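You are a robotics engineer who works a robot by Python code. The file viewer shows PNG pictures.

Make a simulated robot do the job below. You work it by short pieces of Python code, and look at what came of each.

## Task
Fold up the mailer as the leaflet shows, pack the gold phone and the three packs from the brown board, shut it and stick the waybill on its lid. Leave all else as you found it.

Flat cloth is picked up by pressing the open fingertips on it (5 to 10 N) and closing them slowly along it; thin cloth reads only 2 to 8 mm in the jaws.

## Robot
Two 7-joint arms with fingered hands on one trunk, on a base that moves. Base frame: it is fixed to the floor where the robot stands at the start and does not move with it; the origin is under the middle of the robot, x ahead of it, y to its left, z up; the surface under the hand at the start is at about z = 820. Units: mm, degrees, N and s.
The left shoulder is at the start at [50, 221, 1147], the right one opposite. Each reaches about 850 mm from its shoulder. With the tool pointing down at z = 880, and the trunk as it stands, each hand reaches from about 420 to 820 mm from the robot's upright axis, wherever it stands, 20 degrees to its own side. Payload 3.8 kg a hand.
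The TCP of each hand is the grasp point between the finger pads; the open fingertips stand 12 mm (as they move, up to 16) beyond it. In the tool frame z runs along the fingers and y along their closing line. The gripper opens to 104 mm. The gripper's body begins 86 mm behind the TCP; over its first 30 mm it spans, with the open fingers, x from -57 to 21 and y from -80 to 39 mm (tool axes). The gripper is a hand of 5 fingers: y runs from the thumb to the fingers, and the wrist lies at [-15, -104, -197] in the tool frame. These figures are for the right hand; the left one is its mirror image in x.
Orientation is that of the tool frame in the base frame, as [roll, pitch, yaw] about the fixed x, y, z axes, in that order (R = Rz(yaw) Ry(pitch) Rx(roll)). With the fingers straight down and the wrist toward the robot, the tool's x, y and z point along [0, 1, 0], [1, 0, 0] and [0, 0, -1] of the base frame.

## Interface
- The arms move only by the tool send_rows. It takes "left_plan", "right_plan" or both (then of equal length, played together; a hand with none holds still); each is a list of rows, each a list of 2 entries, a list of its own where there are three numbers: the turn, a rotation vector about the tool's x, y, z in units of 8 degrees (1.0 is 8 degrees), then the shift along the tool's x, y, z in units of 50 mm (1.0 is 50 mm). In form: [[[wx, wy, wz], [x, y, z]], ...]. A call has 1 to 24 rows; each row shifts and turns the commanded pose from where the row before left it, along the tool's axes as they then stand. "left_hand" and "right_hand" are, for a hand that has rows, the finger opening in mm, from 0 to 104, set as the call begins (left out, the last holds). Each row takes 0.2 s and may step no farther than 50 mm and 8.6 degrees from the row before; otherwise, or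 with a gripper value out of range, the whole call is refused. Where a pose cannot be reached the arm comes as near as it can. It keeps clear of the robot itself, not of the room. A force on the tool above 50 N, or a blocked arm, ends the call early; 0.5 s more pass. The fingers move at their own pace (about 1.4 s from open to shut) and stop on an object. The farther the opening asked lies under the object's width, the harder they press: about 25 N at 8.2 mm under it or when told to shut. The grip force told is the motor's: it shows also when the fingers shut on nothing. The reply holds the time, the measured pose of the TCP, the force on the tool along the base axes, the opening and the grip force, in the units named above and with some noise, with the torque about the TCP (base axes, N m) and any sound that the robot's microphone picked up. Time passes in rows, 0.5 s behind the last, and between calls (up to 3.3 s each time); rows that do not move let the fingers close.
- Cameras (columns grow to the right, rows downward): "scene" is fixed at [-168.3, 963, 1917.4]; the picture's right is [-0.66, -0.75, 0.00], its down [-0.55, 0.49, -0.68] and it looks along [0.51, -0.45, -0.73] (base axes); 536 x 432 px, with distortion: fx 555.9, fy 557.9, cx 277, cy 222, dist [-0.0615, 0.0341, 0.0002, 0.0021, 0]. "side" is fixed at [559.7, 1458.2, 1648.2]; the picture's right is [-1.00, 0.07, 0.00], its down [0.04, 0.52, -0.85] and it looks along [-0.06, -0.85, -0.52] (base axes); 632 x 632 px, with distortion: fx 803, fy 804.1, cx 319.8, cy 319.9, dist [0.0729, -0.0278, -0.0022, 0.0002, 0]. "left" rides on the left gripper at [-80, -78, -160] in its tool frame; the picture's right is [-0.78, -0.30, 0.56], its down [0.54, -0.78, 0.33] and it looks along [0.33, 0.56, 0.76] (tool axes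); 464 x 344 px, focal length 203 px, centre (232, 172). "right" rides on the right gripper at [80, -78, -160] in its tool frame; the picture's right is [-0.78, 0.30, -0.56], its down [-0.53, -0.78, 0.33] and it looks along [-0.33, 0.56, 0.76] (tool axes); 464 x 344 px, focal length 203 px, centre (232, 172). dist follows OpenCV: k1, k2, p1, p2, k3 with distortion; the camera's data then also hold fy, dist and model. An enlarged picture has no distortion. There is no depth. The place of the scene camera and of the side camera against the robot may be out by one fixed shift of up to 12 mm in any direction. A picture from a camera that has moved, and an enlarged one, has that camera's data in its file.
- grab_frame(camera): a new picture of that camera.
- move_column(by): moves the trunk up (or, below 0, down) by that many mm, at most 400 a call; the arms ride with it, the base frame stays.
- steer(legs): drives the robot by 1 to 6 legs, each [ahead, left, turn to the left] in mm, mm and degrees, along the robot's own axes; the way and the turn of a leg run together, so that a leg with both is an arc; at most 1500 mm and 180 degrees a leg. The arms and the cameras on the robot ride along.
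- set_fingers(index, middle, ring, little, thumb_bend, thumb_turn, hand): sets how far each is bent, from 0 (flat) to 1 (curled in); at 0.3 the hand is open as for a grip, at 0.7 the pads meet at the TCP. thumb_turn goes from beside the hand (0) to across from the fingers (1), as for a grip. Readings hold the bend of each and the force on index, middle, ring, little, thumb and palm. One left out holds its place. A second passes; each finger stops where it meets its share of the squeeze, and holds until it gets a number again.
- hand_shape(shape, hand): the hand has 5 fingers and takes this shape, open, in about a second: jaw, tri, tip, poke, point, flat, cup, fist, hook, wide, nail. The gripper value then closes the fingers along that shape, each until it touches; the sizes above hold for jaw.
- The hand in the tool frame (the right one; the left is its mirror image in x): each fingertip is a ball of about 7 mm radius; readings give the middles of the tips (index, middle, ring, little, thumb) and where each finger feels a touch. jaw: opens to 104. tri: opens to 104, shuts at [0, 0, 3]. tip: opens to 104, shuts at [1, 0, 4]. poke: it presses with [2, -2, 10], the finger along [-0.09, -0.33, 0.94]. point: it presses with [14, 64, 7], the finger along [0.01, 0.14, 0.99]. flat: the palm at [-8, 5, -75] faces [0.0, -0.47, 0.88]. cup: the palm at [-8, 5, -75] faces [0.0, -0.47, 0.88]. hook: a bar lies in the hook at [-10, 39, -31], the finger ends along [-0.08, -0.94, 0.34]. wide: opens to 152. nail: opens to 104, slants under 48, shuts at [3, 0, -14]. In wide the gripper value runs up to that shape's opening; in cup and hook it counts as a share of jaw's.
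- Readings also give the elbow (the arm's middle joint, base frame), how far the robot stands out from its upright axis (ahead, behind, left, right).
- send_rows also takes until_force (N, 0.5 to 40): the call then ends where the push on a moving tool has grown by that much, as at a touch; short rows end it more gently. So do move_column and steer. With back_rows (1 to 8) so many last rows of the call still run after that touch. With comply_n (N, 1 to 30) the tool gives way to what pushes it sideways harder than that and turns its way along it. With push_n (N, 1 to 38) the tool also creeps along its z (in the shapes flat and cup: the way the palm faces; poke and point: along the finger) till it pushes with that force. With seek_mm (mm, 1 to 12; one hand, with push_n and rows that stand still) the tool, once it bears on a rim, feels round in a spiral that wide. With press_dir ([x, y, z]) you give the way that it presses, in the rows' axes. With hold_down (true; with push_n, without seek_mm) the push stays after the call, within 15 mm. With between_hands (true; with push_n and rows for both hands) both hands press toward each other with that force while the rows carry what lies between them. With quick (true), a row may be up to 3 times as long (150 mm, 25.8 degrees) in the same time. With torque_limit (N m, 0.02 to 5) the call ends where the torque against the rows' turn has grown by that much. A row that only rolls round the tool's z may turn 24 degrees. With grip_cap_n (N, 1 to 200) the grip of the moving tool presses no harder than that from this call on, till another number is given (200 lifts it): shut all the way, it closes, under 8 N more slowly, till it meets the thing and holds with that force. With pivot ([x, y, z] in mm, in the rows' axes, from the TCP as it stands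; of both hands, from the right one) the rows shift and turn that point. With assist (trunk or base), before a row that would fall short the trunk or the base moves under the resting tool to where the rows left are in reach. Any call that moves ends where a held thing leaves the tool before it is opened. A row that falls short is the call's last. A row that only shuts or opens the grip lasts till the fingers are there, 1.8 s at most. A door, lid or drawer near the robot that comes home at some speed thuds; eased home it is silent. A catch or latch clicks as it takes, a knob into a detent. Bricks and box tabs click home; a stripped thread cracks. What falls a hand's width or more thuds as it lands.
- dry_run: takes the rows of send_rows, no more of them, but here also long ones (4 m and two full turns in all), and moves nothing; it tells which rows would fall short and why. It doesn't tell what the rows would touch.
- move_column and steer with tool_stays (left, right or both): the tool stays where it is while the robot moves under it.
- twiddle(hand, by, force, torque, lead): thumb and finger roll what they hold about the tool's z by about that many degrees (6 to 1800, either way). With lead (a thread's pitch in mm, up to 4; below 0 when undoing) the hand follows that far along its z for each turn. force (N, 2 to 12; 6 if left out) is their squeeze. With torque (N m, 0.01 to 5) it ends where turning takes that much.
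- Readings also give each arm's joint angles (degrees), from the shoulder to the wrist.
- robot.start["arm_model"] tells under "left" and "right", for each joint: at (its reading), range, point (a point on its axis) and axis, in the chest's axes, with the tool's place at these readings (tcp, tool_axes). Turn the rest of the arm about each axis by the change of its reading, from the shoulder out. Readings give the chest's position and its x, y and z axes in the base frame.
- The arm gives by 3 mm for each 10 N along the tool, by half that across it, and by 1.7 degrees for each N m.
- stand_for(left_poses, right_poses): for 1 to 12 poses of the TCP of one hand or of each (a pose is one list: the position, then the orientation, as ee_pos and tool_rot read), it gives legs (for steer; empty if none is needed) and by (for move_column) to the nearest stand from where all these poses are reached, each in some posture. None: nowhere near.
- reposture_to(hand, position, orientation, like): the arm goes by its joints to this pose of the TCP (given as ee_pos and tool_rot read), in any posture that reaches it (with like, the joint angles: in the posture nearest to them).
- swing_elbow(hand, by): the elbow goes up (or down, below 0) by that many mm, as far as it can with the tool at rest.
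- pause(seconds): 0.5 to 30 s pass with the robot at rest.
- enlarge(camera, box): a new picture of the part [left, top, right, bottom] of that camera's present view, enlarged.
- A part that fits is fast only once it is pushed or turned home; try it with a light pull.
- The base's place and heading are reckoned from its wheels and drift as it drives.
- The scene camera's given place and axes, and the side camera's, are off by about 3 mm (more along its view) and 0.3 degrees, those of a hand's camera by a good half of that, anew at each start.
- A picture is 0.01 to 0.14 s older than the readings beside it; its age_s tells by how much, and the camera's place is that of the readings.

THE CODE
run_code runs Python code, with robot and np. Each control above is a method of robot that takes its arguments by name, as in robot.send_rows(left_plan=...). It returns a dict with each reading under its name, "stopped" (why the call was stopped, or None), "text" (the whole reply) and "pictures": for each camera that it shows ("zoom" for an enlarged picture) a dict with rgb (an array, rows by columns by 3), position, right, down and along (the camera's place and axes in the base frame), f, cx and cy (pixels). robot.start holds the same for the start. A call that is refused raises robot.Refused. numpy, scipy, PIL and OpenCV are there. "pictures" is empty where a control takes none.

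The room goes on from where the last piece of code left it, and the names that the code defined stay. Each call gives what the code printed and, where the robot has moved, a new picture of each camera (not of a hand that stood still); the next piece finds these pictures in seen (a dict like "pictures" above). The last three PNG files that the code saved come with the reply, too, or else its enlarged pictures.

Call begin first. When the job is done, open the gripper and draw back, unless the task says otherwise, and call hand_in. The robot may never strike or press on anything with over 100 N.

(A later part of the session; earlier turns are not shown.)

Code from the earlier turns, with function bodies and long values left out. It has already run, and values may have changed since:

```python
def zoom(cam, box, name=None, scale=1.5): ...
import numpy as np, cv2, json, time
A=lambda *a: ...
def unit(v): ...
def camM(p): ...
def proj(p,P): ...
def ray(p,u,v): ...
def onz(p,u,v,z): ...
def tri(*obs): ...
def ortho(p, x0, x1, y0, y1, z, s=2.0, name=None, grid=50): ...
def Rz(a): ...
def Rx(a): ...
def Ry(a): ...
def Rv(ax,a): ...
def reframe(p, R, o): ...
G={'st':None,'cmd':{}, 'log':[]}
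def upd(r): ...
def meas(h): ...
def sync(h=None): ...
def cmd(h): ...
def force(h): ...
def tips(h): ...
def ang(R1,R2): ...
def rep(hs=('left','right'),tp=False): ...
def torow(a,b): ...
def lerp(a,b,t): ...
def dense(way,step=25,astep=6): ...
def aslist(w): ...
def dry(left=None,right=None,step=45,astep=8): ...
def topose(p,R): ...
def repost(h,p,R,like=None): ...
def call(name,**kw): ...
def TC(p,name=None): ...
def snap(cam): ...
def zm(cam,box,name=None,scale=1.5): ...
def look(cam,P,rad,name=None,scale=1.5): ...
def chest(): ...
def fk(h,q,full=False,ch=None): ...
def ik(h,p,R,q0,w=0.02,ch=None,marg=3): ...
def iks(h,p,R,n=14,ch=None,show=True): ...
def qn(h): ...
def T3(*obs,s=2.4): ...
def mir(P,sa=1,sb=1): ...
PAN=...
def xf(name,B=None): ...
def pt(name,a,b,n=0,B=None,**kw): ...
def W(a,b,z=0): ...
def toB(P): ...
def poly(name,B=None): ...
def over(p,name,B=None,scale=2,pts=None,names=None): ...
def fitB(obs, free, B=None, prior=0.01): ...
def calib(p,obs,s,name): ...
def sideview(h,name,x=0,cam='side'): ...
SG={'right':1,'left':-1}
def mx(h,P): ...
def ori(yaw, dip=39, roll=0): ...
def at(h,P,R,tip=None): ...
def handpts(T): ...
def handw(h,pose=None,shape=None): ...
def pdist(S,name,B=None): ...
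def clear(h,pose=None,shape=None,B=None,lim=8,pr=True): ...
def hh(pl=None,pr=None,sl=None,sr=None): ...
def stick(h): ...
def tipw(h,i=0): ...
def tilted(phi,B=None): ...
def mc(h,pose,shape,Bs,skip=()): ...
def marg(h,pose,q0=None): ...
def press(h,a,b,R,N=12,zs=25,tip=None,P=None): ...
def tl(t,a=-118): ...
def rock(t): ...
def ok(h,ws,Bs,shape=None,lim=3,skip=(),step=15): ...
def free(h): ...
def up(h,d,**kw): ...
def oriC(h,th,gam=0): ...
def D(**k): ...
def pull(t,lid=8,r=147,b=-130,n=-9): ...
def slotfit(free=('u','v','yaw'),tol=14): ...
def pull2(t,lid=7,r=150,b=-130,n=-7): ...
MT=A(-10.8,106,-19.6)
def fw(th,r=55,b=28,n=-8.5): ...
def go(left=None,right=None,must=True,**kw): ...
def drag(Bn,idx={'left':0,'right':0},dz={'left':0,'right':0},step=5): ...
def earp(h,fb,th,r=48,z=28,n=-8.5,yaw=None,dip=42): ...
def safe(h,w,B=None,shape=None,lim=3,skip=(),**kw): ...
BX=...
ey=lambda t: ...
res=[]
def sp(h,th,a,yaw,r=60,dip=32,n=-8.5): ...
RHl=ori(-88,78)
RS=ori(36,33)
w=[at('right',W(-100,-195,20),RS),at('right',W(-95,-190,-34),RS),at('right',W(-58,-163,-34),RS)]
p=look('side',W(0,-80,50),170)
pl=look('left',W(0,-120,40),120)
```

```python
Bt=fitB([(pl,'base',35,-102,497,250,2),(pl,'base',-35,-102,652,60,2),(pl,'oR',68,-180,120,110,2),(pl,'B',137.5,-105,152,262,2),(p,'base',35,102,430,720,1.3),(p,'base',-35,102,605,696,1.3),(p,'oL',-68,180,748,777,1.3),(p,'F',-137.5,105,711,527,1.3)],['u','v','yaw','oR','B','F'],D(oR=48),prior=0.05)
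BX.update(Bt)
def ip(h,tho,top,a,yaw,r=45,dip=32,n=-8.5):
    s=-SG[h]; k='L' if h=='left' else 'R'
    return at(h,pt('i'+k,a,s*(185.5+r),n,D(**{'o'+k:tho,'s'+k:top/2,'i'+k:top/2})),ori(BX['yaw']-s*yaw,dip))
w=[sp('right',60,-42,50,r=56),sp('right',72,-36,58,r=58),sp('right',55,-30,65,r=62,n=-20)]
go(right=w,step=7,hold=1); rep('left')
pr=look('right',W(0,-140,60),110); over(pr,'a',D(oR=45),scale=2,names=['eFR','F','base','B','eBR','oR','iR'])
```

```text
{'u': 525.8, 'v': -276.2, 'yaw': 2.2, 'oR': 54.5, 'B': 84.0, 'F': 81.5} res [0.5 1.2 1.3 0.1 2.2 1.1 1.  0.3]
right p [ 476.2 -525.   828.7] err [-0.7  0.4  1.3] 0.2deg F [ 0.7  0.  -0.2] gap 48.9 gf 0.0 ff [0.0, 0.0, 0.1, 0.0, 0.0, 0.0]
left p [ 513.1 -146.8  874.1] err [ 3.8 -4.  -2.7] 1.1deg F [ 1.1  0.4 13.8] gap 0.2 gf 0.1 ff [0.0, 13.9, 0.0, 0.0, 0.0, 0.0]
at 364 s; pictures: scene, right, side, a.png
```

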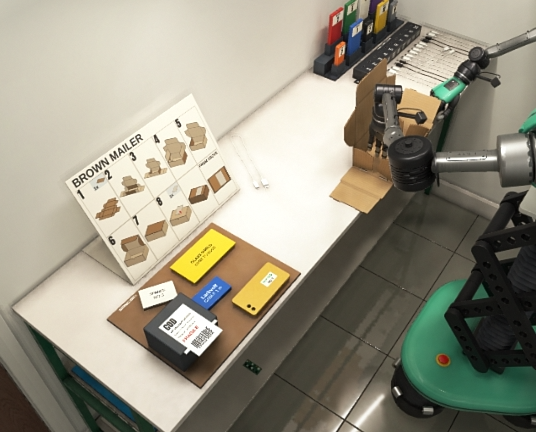

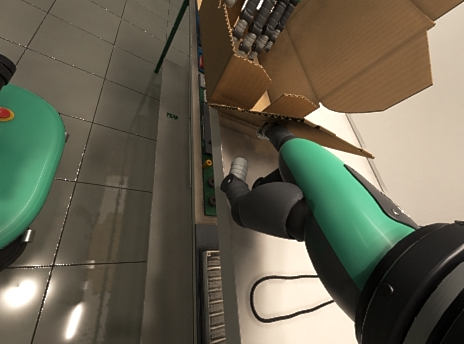

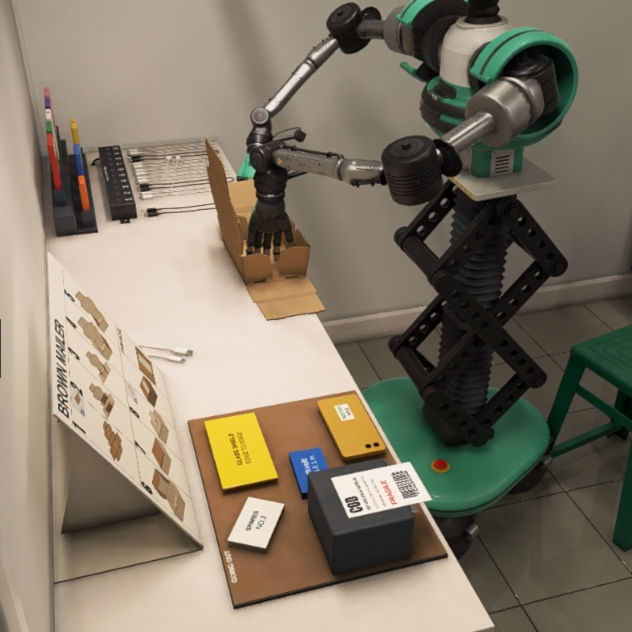

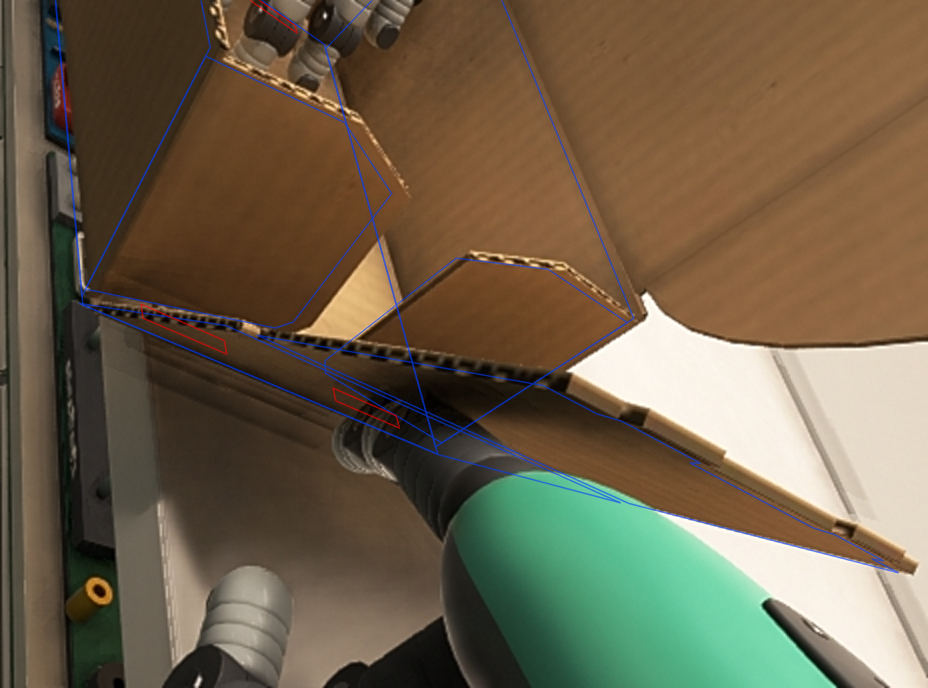

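```python
BX['oR']=46.5
safe('right',[ip('right',46,0,-10,68,r=20,n=-28,dip=30),ip('right',46,0,-5,70,r=45,n=-20,dip=30)],lim=-1,step=10)
w=[ip('right',t,tp,-5,72,dip=32) for t,tp in ((48,0),(58,8),(68,10),(78,12),(88,14),(90,35))]
print([hh(None,x) for x in w[-2:]], dry(right=w)[:22])
go(right=w,step=7,hold=2); rep('left')
pr=look('right',W(0,-110,70),110); over(pr,'a',D(oR=90,sR=17,iR=17),scale=2,names=['eFR','F','base','B','eBR','oR','iR'])
p=look('scene',W(0,-80,70),150); over(p,'b',D(oR=90,sR=17,iR=17),scale=1.8)
```

```text
clear right (7.1, 'iR', 'idx', 0, 6)
right p [ 513.3 -571.8  859.5] err [1.4 0.9 0.4] 0.4deg F [-0.7 -1.3 -0.8] gap 51.0 gf 0.1 ff [0.1, 0.0, 0.0, 0.0, 0.0, 0.0]
[(149.4, 'mid', 'idx'), (128.1, 'mid', 'idx')] every row is in reach

right p [ 512.3 -452.8  907.5] err [2.2 1.6 0.5] 0.4deg F [ 0.6 -1.4  2.2] gap 46.8 gf 0.4 ff [1.7, 0.0, 0.1, 0.0, 0.0, 0.0]
left p [ 510.8 -147.5  875.4] err [ 1.5 -4.7 -1.4] 1.1deg F [ 1.2  0.9 14.3] gap 0.2 gf 0.0 ff [0.0, 14.3, 0.0, 0.0, 0.0, 0.1]
at 372 s; pictures: scene, right, side, a.png, b.png
```

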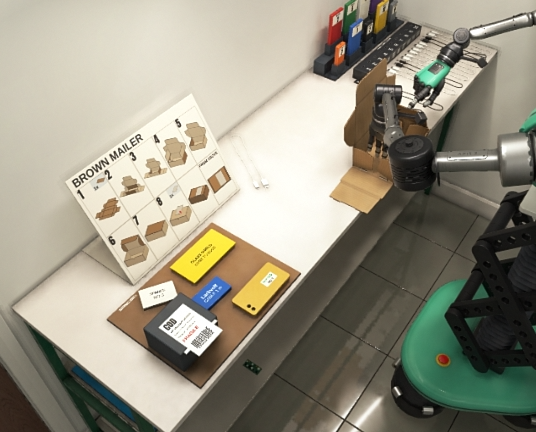

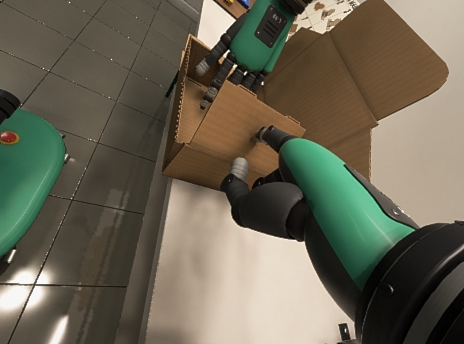

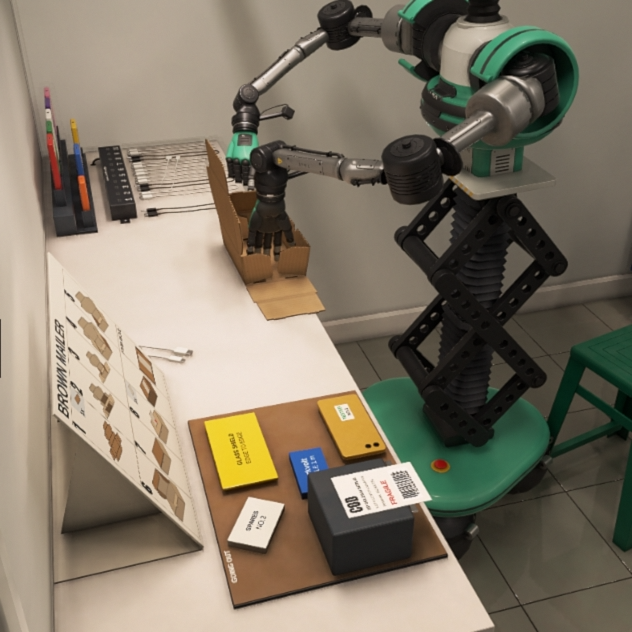

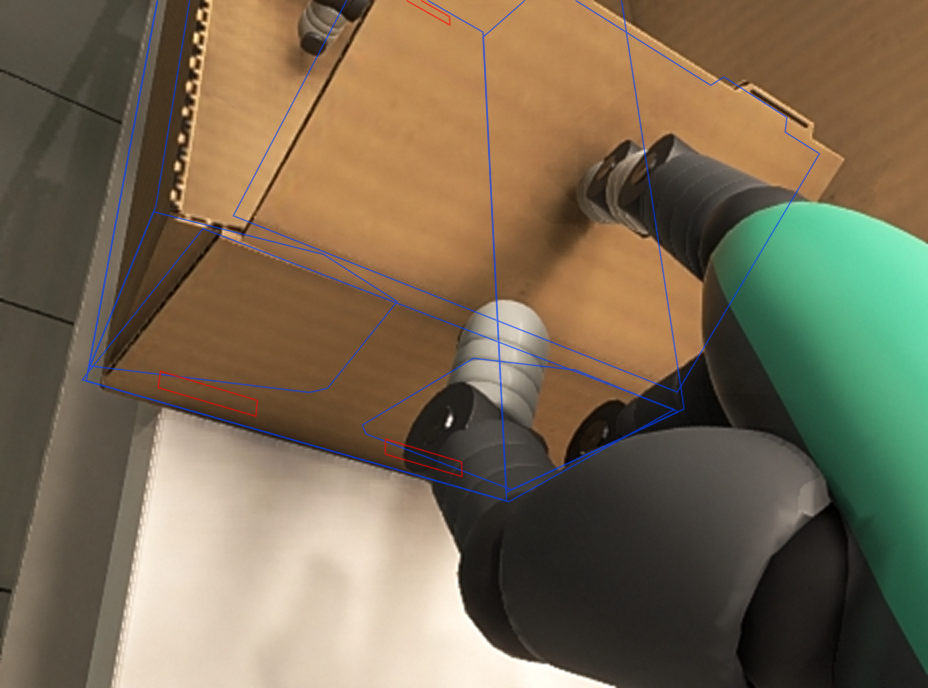

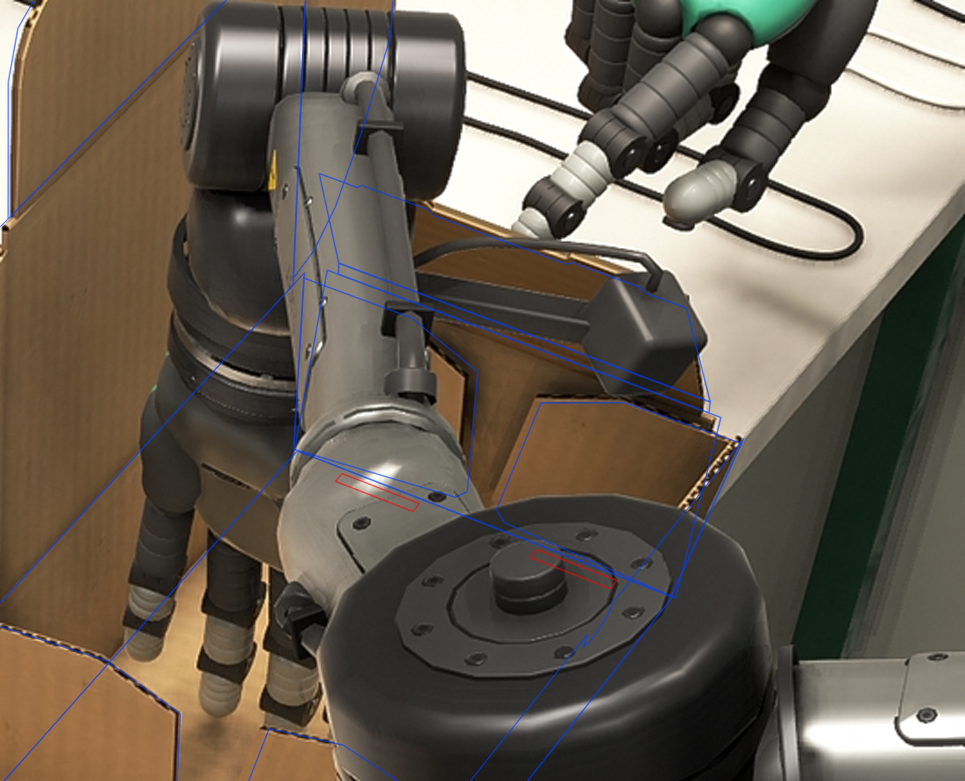

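```python
Bt=fitB([(pr,'oR',-68,-108,103,385,2),(pr,'oR',-68,-180,222,232,2),(pr,'F',-137.5,-105,174,215,2),(pr,'iR',61,-255,842,158,2),(p,'eFL',-119,167,266,730,1.8),(p,'eBL',119,167,178,712,1.8),(p,'F',-137.5,-105,739,438,1.8)],['u','v','yaw','oR','iR','F'],D(oR=90,sR=17,iR=17),prior=0.1)
BX.update({k:Bt[k] for k in ('u','v','yaw')})
w=[ip('right',90,tp,-5,yw,dip=dp) for tp,yw,dp in ((45,73,36),(60,75,42),(75,77,48),(90,78,54),(105,78,60),(118,78,66))]
print([hh(None,x) for x in w[-2:]], dry(right=w)[:22]); clear('right',w[-1],None,D(oR=90,sR=59,iR=59),lim=12); clear('left',None,None,D(oR=90,sR=45,iR=45),lim=30)
go(right=w,step=6,hold=2); rep('left')
pr=look('right',W(0,-100,60),90); over(pr,'a',D(oR=88,sR=59,iR=59),scale=2.2,names=['eFR','F','base','oR','iR'])
```

```text
{'u': 528.3, 'v': -275.2, 'yaw': 3.2, 'oR': 90.9, 'iR': 10.9, 'F': 80.5} res [1.  0.2 0.9 0.2 1.1 1.1 1.8]
[(89.9, 'mid', 'idx'), (89.7, 'mid', 'idx')] every row is in reach

{'iR': (-5.0, 'idx')}
{'base': (-0.2, 'mid'), 'F': (14.6, 'thumb'), 'B': (19.7, 'lit'), 'lid': (26.0, 'lit'), 'eFL': (22.4, 'thumb'), 'table': (1.8, 'mid')}
right p [ 524.  -426.2  906.3] err [0.8 3.4 0.4] 0.5deg F [-0.8  0.9  1.3] gap 50.2 gf 1.1 ff [2.2, 0.1, 0.0, 0.1, 0.1, 0.0]
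left p [ 510.8 -147.6  875.4] err [ 1.5 -4.8 -1.4] 1.1deg F [ 0.9  0.4 14.1] gap 0.2 gf 0.1 ff [0.0, 13.8, 0.0, 0.1, 0.1, 0.0]
at 376 s; pictures: scene, right, side, a.png
```

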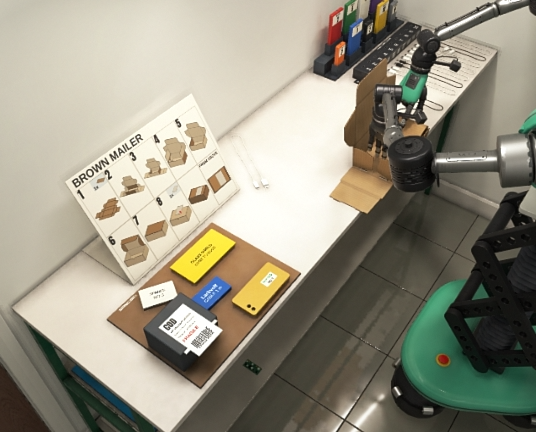

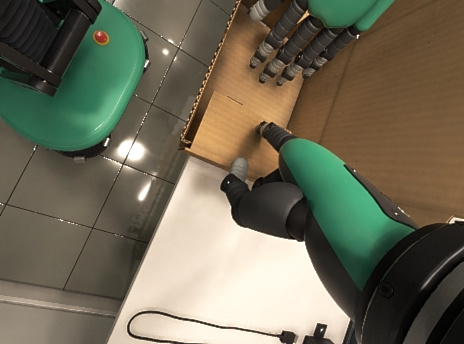

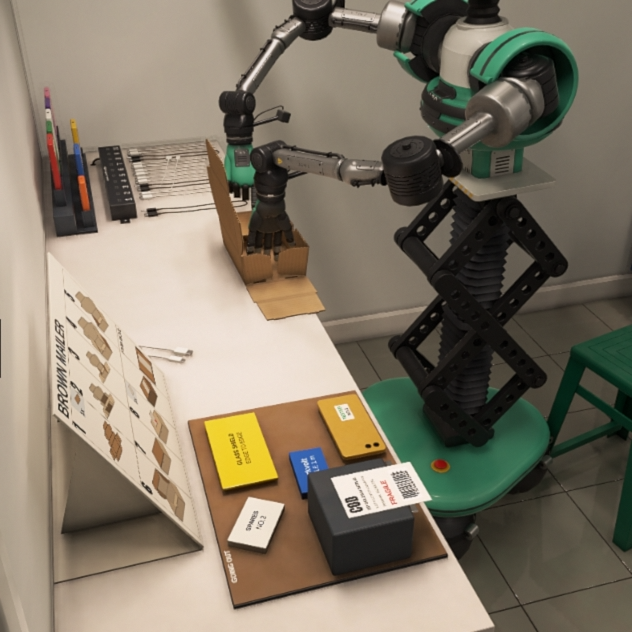

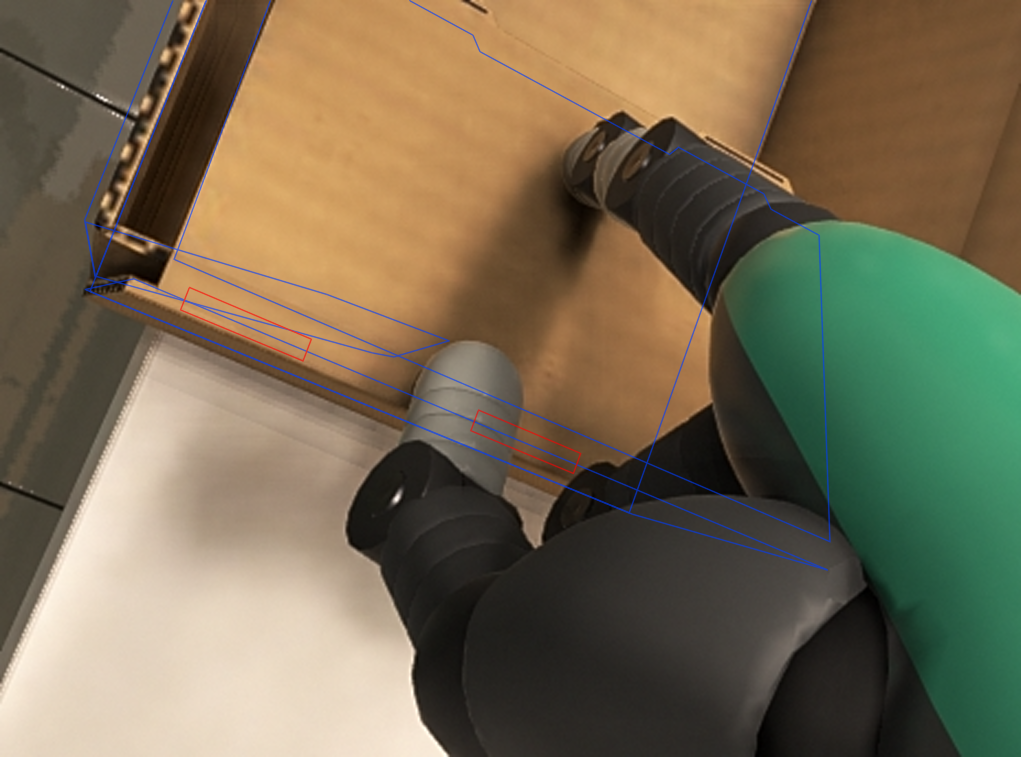

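```python
w=[ip('right',o,tp,-5,yw,dip=dp) for o,tp,yw,dp in ((88,100,78,58),(84,80,77,50),(78,62,75,42),(68,50,73,36),(55,40,72,30))]
go(right=w,step=9,hold=1)
p0,R0=cmd('right'); go(right=(p0+A(-10,-50,30),R0),step=15)
pr=look('right',W(0,-120,70),110); over(pr,'a',D(oR=58,sR=30,iR=30),scale=2.2,names=['eFR','F','base','oR','iR'])
p=look('scene',W(0,-110,70),120); over(p,'b',D(oR=58,sR=30,iR=30),scale=1.6,names=['eFR','F','base','oR','iR'])
```

```text
right p [ 522.2 -519.8  895.2] err [2.4 0.4 0.4] 0.1deg F [-0.1 -0.3 -0.2] gap 50.7 gf 0.1 ff [0.0, 0.1, 0.1, 0.0, 0.1, 0.0]
right p [ 509.9 -569.1  924.3] err [ 0.1  1.1 -0.5] 0.2deg F [ 0.2 -0.4 -0.1] gap 50.8 gf 0.0 ff [0.1, 0.1, 0.1, 0.1, 0.0, 0.0]
at 381 s; pictures: scene, right, side, a.png, b.png
```

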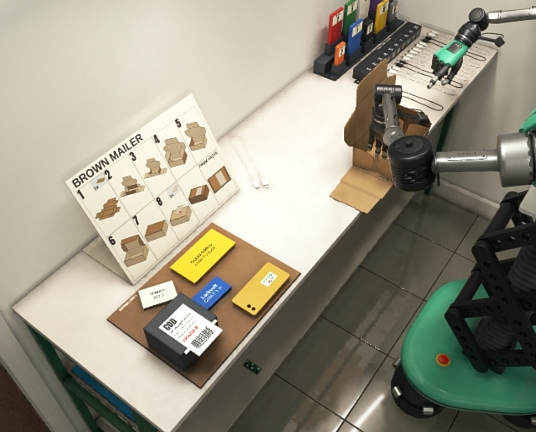

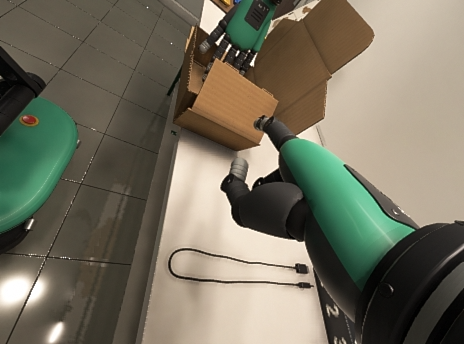

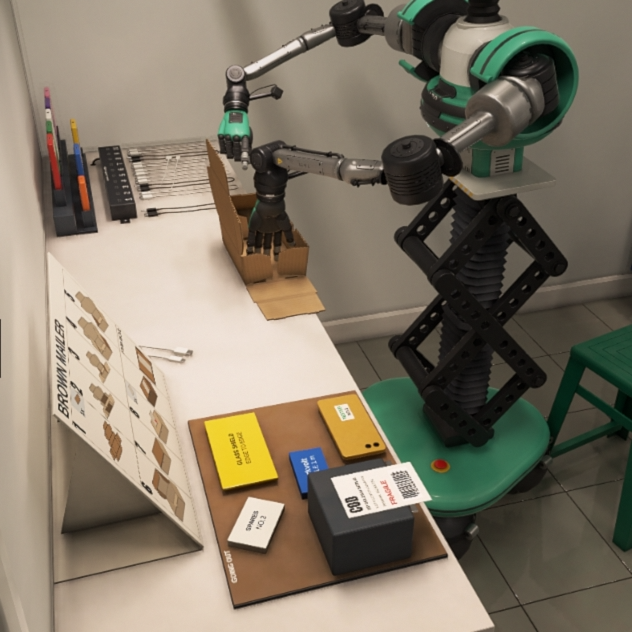

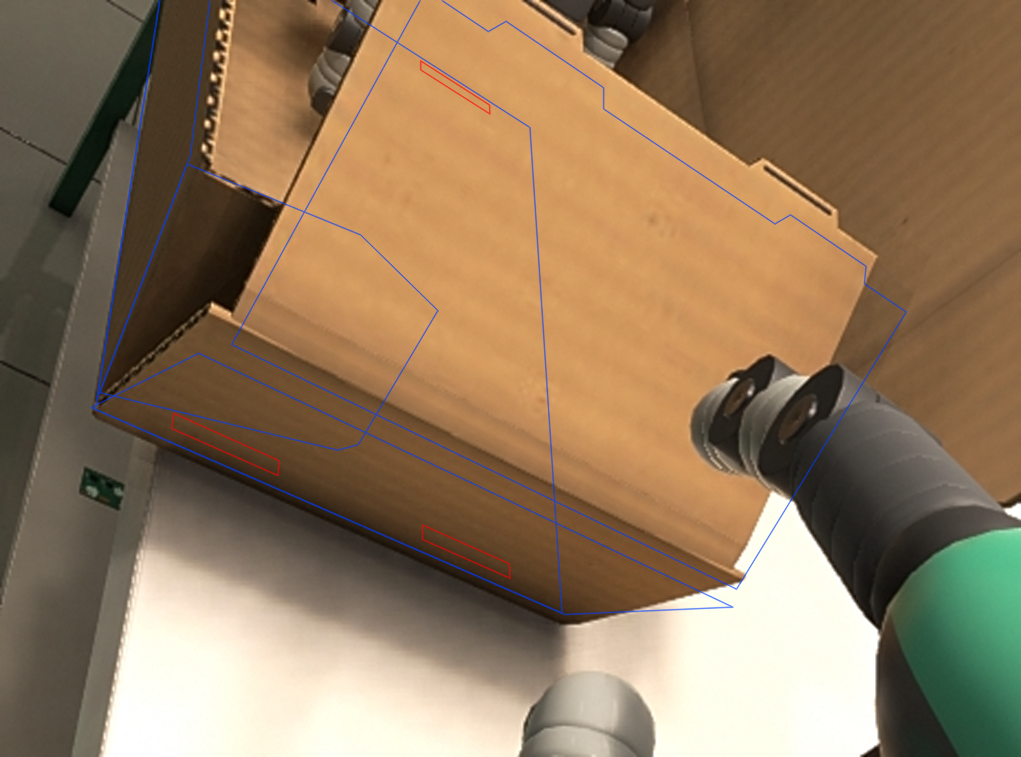

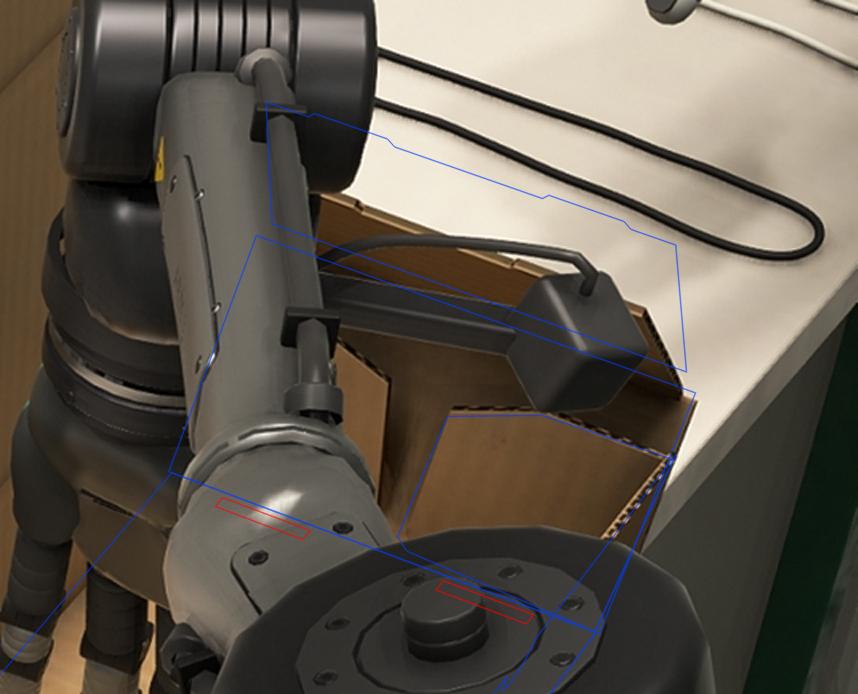

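```python
Bt=fitB([(pr,'oR',-68,-108,94,411,2.2),(pr,'oR',68,-108,566,624,2.2),(pr,'oR',-68,-180,210,305,2.2),(pr,'oR',68,-180,743,579,2.2),(pr,'F',-137.5,-105,202,170,2.2),(pr,'iR',61,-255,877,256,2.2),(pr,'iR',24,-258,763,159,2.2),(pr,'iR',-24,-258,580,29,2.2),(p,'iR',-61,-255,645,305,1.6),(p,'oR',-68,-180,696,401,1.6),(p,'F',-137.5,-105,672,457,1.6)],['u','v','yaw','oR','sR','iR','F'],D(oR=65,sR=35,iR=35),prior=0.05)
BX.update(Bt)
call('hand_shape',hand='right',shape='jaw')
JG={}
p0,R0=meas('right')
for g in (80,60,40,20,8):
    go(right=(p0,R0),rg=g,hold=3,quiet=True); JG[g]=np.array(G['st']['right_fingertips']); print(g,G['st']['right_finger_gap'],G['st']['right_fingertips'])
go(right=(p0,R0),rg=90,hold=3,quiet=True)
```

```text
{'u': 530.0, 'v': -277.5, 'yaw': 2.0, 'oR': 66.5, 'sR': 43.4, 'iR': 20.9, 'F': 83.5} res [1.5 0.7 0.8 1.2 1.7 0.9 0.7 0.7 2.1 2.3 2.2]
80 82.3 [[6.1, 47.1, 4.9], [-10.7, 46.0, 4.2], [-27.0, 48.2, 0.4], [-42.2, 48.0, -15.7], [-0.2, -47.8, 3.4]]
60 56.1 [[6.0, 36.2, 4.2], [-10.6, 35.9, 4.6], [-26.7, 37.1, -0.2], [-42.2, 37.2, -11.2], [0.2, -32.9, 3.3]]
40 39.3 [[6.4, 27.1, 4.3], [-11.2, 27.6, 4.5], [-26.7, 28.5, 0.4], [-42.5, 29.8, -12.1], [0.4, -26.1, 2.8]]
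20 19.2 [[6.6, 13.5, 3.0], [-11.1, 15.0, 3.1], [-28.4, 17.9, 0.0], [-42.9, 20.2, -11.5], [0.6, -9.8, 0.8]]
8 9.3 [[5.8, 10.9, 4.2], [-10.5, 10.7, 3.5], [-27.7, 11.9, 0.3], [-43.6, 13.1, -12.4], [0.1, -11.5, 3.0]]
at 391 s; pictures: scene, right, side
```

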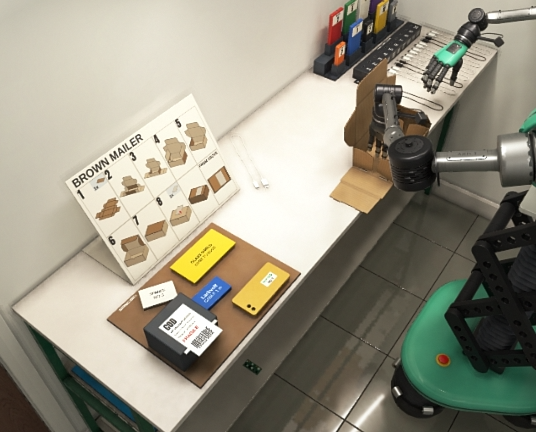

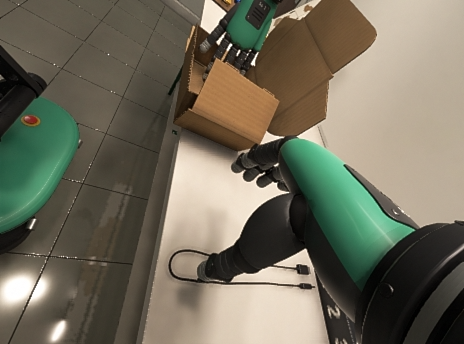

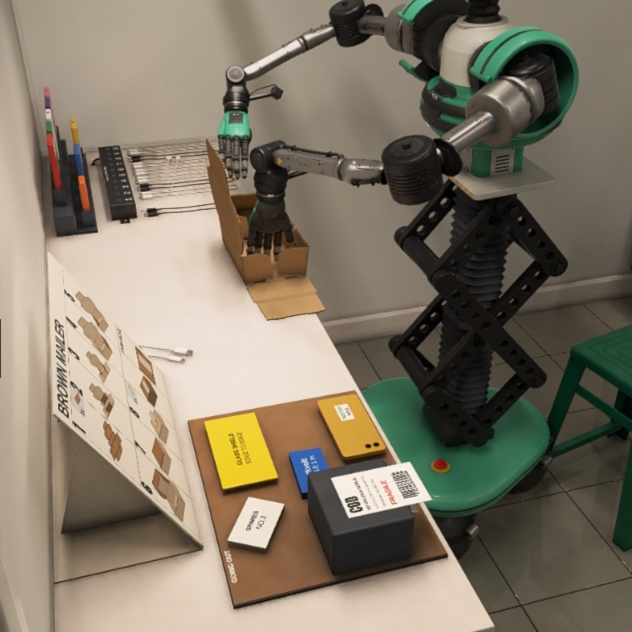

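```python
def jawtips(g):
    y=g/2+7; return [[6,y,4],[-11,y,4],[-27.5,y+1.5,0],[-42.5,y+2,-12-max(0,g-60)*.16],[0,-y,3]]
def rollpose(h,tho,top,rf=48,rt=40,emax=45,gmin=None,nf=-8.5,nt=-8.5,a0=-8,sfr=0.55):
    s=-SG[h]; k='L' if h=='left' else 'R'; sp_=min(90,top*sfr); Bq=D(**{'o'+k:tho,'s'+k:sp_,'i'+k:top-sp_})
    F=pt('i'+k,a0,s*(185.5+rf),nf,Bq); T=pt('o'+k,a0,s*(108+rt),nt,Bq)
    d=F-T; L=np.linalg.norm(d); inw=Rz(BX['yaw'])@A(0,-s,0); e=np.degrees(np.arctan2(d[2],d@inw))
    if e>emax: e=emax; L=max(L,gmin+14 if gmin else L)
    y=inw*np.cos(np.radians(e))+A(0,0,1)*np.sin(np.radians(e)); z=inw*np.sin(np.radians(e))-A(0,0,1)*np.cos(np.radians(e))
    R=np.array([np.cross(y,z),y,z]).T
    return (F-y*L/2-z*3.5,R),L-14,e,Bq
SEQ=[(67,64,48,40),(78,72,48,40),(88,82,48,40),(89,96,48,40),(89,110,48,40),(89,124,48,38),(89,138,48,36),(89,150,48,34),(89,160,48,32),(89,168,48,30),(90,180,48,28)]
for o,tp,rf,rt in SEQ:
    P,g,e,Bq=rollpose('right',o,tp,rf,rt,gmin=66); print(o,tp,'gap %.0f e %.0f'%(g,e),clear('right',P,jawtips(g),Bq,lim=6,pr=False),marg('right',P)[:2],hh(None,P,None,jawtips(g)))
```

```text
67 64 gap 69 e 45 {'iR': (-0.2, 'idx')} (np.float64(0.0), 3) (146.6, 'idx', 'idx')
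78 72 gap 67 e 45 {'iR': (-0.2, 'idx')} (np.float64(0.0), 3) (119.2, 'idx', 'idx')
88 82 gap 64 e 43 {'oR': (0.1, 'thumb'), 'iR': (-0.1, 'idx')} (np.float64(0.0), 3) (93.8, 'idx', 'idx')
89 96 gap 59 e 33 {'oR': (0.1, 'thumb'), 'iR': (-0.1, 'idx')} (np.float64(0.0), 3) (86.4, 'idx', 'idx')
89 110 gap 53 e 24 {'oR': (-0.0, 'thumb'), 'iR': (-0.1, 'idx')} (np.float64(0.0), 10) (82.0, 'ring', 'mid')
89 124 gap 46 e 17 {'oR': (-0.1, 'thumb'), 'iR': (-0.0, 'idx')} (np.float64(0.0), 18) (78.9, 'ring', 'mid')
89 138 gap 39 e 9 {'oR': (-0.1, 'thumb'), 'iR': (0.0, 'idx')} (np.float64(0.0), 25) (79.0, 'ring', 'mid')
89 150 gap 31 e 3 {'oR': (-0.2, 'thumb'), 'iR': (0.1, 'idx')} (np.float64(0.0), 32) (78.4, 'ring', 'mid')
89 160 gap 24 e -2 {'oR': (-0.2, 'thumb'), 'sR': (4.0, 'thumb'), 'iR': (0.1, 'idx')} (np.float64(0.0), 34) (79.1, 'ring', 'mid')
89 168 gap 18 e -5 {'eFR': (5.6, 'idx'), 'oR': (-0.2, 'thumb'), 'sR': (2.7, 'thumb'), 'iR': (0.1, 'idx')} (np.float64(0.0), 33) (81.4, 'ring', 'mid')
90 180 gap 9 e -10 {'eBR': (3.0, 'mid'), 'eFR': (-3.6, 'idx'), 'oR': (-0.3, 'thumb'), 'sR': (-0.2, 'thumb'), 'iR': (0.2, 'idx')} (np.float64(0.0), 31) (84.3, 'ring', 'mid')
at 391 s; pictures: none, as the robot has not moved
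```

```python
Ps=[rollpose('right',*q,gmin=66) for q in SEQ]
P0=rollpose('right',67,64,gmin=72,nf=-22)[0]; Pa=(P0[0]+A(0,-35,25),P0[1])
print(marg('right',P0)); t=dry(right=[Pa,P0]+[x[0] for x in Ps]); print(t)
if 'every row' in t:
    safe('right',[Pa,P0],rg=70,step=15); rep('right',True)
    pr=look('right',W(0,-120,70),110); over(pr,'a',scale=2,names=['eFR','F','base','oR','iR'])
```

```text
(np.float64(0.0), 3, array([  56.,   49.,  -74.,   58.,  161.,  -81., -112.]))
every row is in reach
right fingertips at the last pose, as now bent (base frame): [[577.0, -214.0, 838.0], [593.0, -210.0, 838.0], [609.0, -205.0, 842.0], [623.0, -198.0, 857.0], [608.0, -312.0, 857.0]]
clear right (13.1, 'iR', 'mid', 9, 10)
right p [ 528.4 -433.6  913.8] err [ 1.  -1.7 -0.6] 0.3deg F [0.3 0.3 0.2] gap 71.7 gf 0.1 ff [0.0, 0.0, 0.1, 0.0, 0.1, 0.0]
right p [ 528.4 -433.6  913.8] err [ 1.  -1.7 -0.6] 0.3deg F [0.3 0.3 0.2] gap 71.7 gf 0.1 ff [0.0, 0.0, 0.1, 0.0, 0.1, 0.0]
   tips [[521.5, -402.1, 940.3], [538.1, -400.9, 940.4], [553.8, -402.8, 942.6], [569.8, -410.8, 954.5], [529.4, -462.1, 881.1]]
   q [50.1, 47.0, -61.6, 57.1, 152.6, -82.9, -108.8] elbow [ 244.3 -654.1 1099.9]
at 393 s; pictures: scene, right, side, a.png
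```

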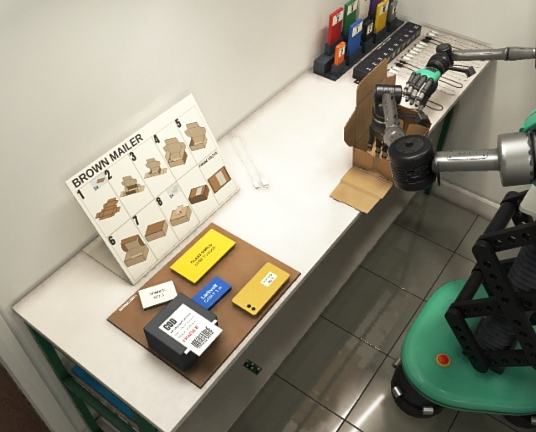

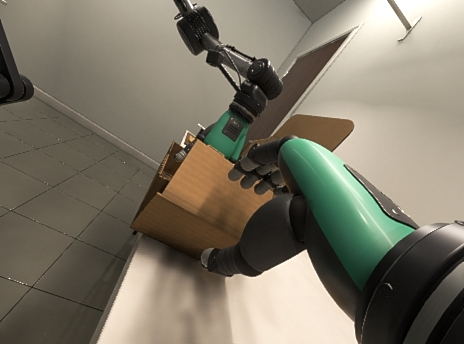

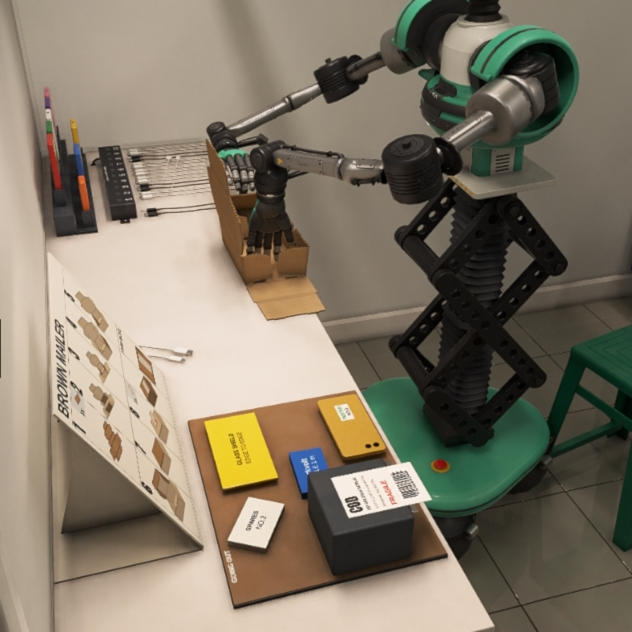

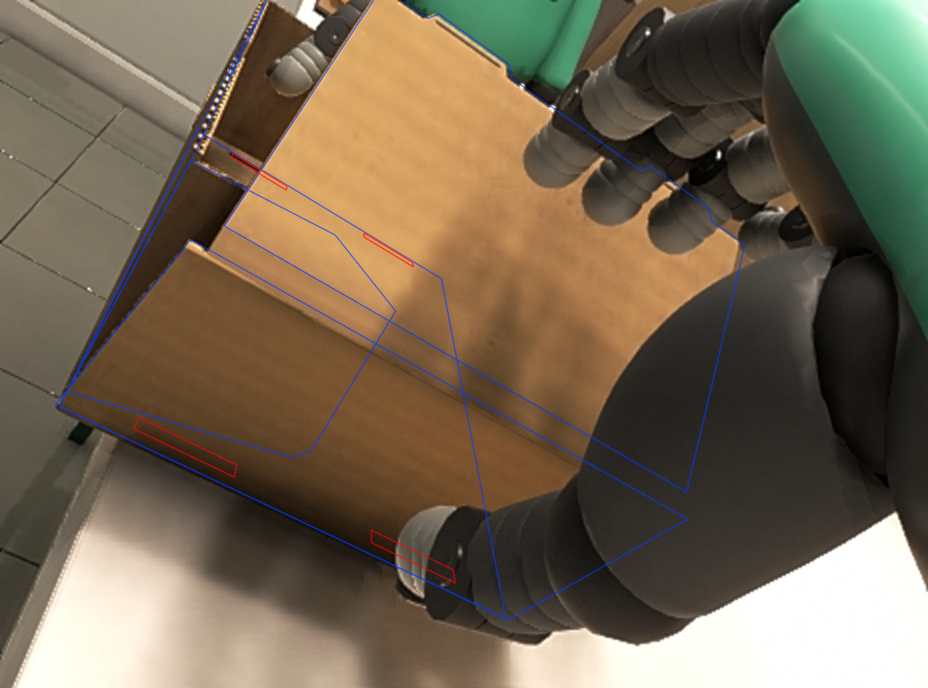

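```python
def rollrun(h,seq,**kw):
    for q in seq:
        P,g,e,Bq=rollpose(h,*q,gmin=66,**kw); go(**{h:P,('lg' if h=='left' else 'rg'):max(0,g)},step=5,astep=3,quiet=True)
        st=G['st']; print(q,'ask %.0f gap'%g,st[h+'_finger_gap'],'ff',st[h+'_finger forces'],'F',force(h))
    return Bq
Bq=rollrun('right',SEQ[:8]); rep('left')
pr=look('right',W(0,-95,40),80); over(pr,'a',Bq,scale=2,names=['eFR','F','base','oR','iR'])
pl=look('left',W(0,-95,40),100); over(pl,'b',Bq,scale=2,names=['B','F','base','oR','iR'])
```

```text
(67, 64, 48, 40) ask 69 gap 69.6 ff [0.0, 0.1, 0.0, 0.0, 0.0, 0.1] F [-0.1  1.1  0.3]
(78, 72, 48, 40) ask 67 gap 67.1 ff [0.0, 0.2, 0.0, 0.0, 0.1, 0.0] F [ 0.1  0.4 -0.4]
(88, 82, 48, 40) ask 64 gap 65.2 ff [0.2, 0.3, 0.1, 0.0, 0.0, 0.0] F [ 0.2 -0.7  0.2]
(89, 96, 48, 40) ask 59 gap 47.1 ff [0.9, 0.2, 0.1, 0.0, 0.9, 0.0] F [-0.7 -2.   1.9]
(89, 110, 48, 40) ask 53 gap 51.9 ff [1.1, 0.1, 0.4, 0.1, 0.0, 0.1] F [-0.2  0.5  2.1]
(89, 124, 48, 38) ask 46 gap 43.0 ff [2.3, 0.4, 0.1, 0.0, 2.4, 0.1] F [-0.8 -0.8  3.1]
(89, 138, 48, 36) ask 39 gap 37.1 ff [2.2, 0.3, 0.0, 0.1, 1.8, 0.0] F [1.3 0.5 3. ]
(89, 150, 48, 34) ask 31 gap 28.1 ff [1.8, 0.2, 0.0, 0.0, 3.0, 0.1] F [ 0.1 -1.   3.9]
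left p [ 510.4 -147.3  875.4] err [ 1.2 -4.6 -1.4] 1.0deg F [ 0.3  0.8 13.7] gap 0.2 gf 0.0 ff [0.0, 14.0, 0.0, 0.0, 0.0, 0.0]
at 404 s; pictures: scene, right, side, a.png, b.png
```

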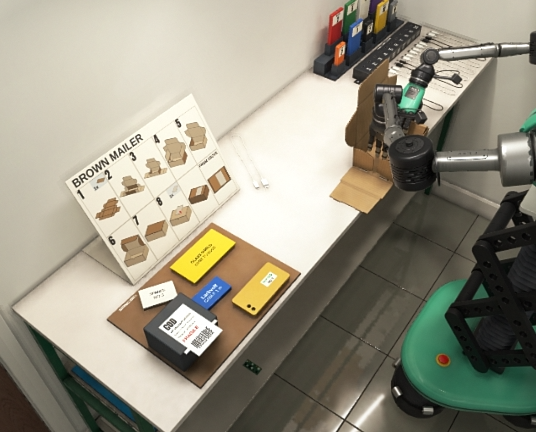

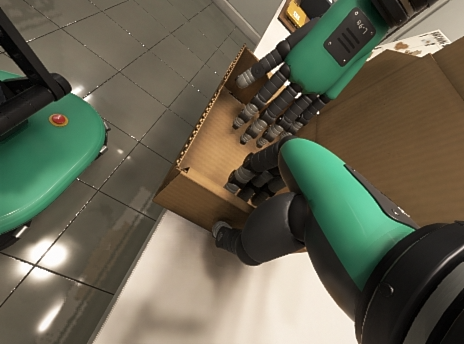

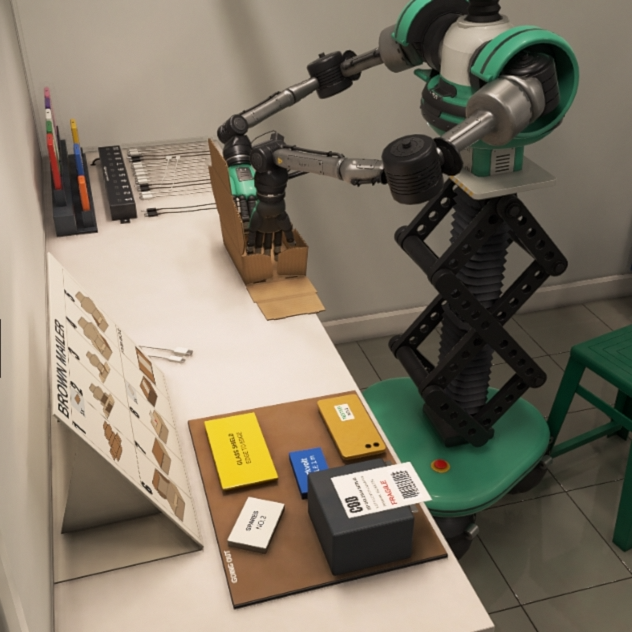

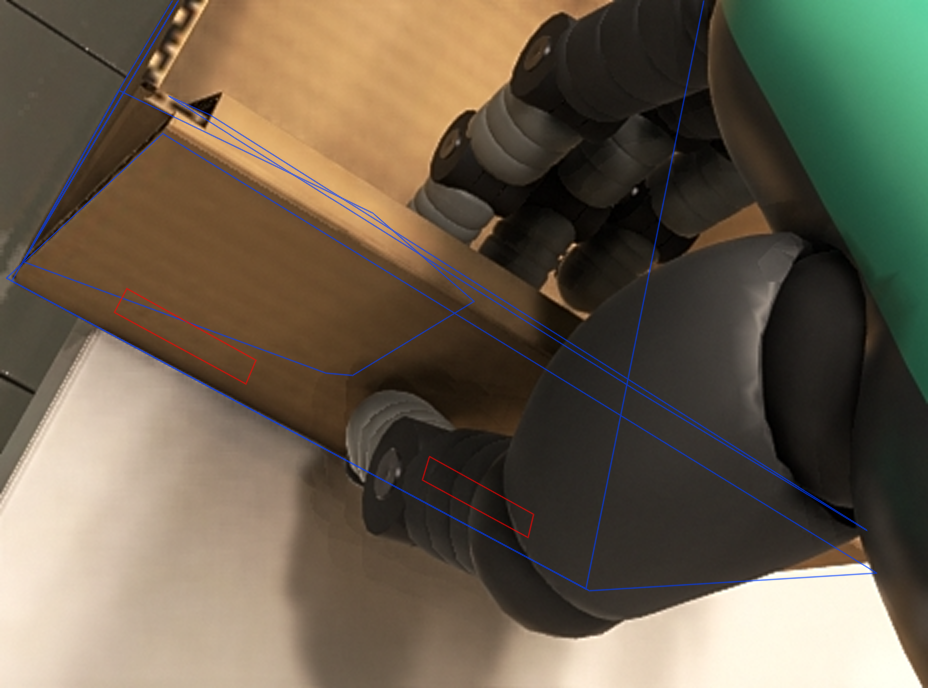

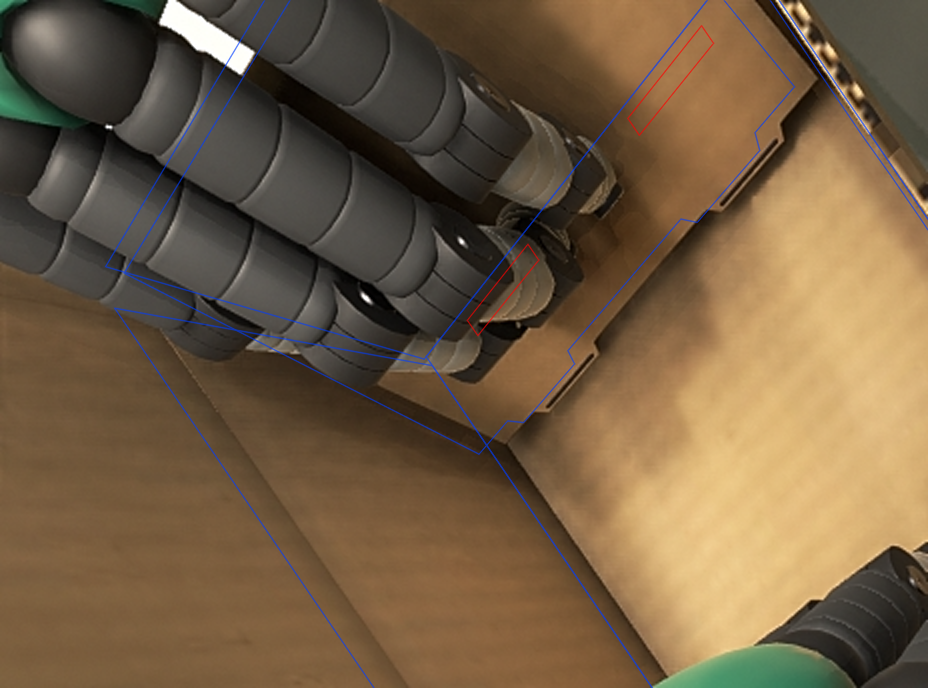

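```python
Bq=rollrun('right',[(89,157,49,32),(89,163,50,30),(89,169,50,28)])
pl=look('left',W(0,-95,20),80); over(pl,'a',Bq,scale=2,names=['base'])
print(G['r']['text'][-300:])
```

```text
(89, 157, 49, 32) ask 27 gap 26.2 ff [2.4, 0.2, 0.0, 0.0, 2.6, 0.0] F [ 0.7 -0.8  3.3]
(89, 163, 50, 30) ask 23 gap 24.8 ff [7.7, 2.3, 0.0, 0.1, 7.8, 0.0] F [0.3 1.2 3.8]
(89, 169, 50, 28) ask 18 gap 23.9 ff [14.1, 6.1, 0.2, 0.0, 14.8, 0.0] F [-2.6  3.9  6.3]
s z of: [180.0, -120.0]
trunk travel left (down, up): [-311.0, 145.0]
robot x, y, heading: [95.7, -220.9, 12.5]
stands out: [545.0, 367.0, 387.0, 477.0]
chest position: [81.0, -225.6, 1240.3]
chest axes: [[0.9748, 0.2164, -0.055], [-0.2167, 0.9762, -0.0005], [0.0536, 0.0124, 0.9985]]
stops so far: 2
at 407 s; pictures: scene, right, side, a.png
```

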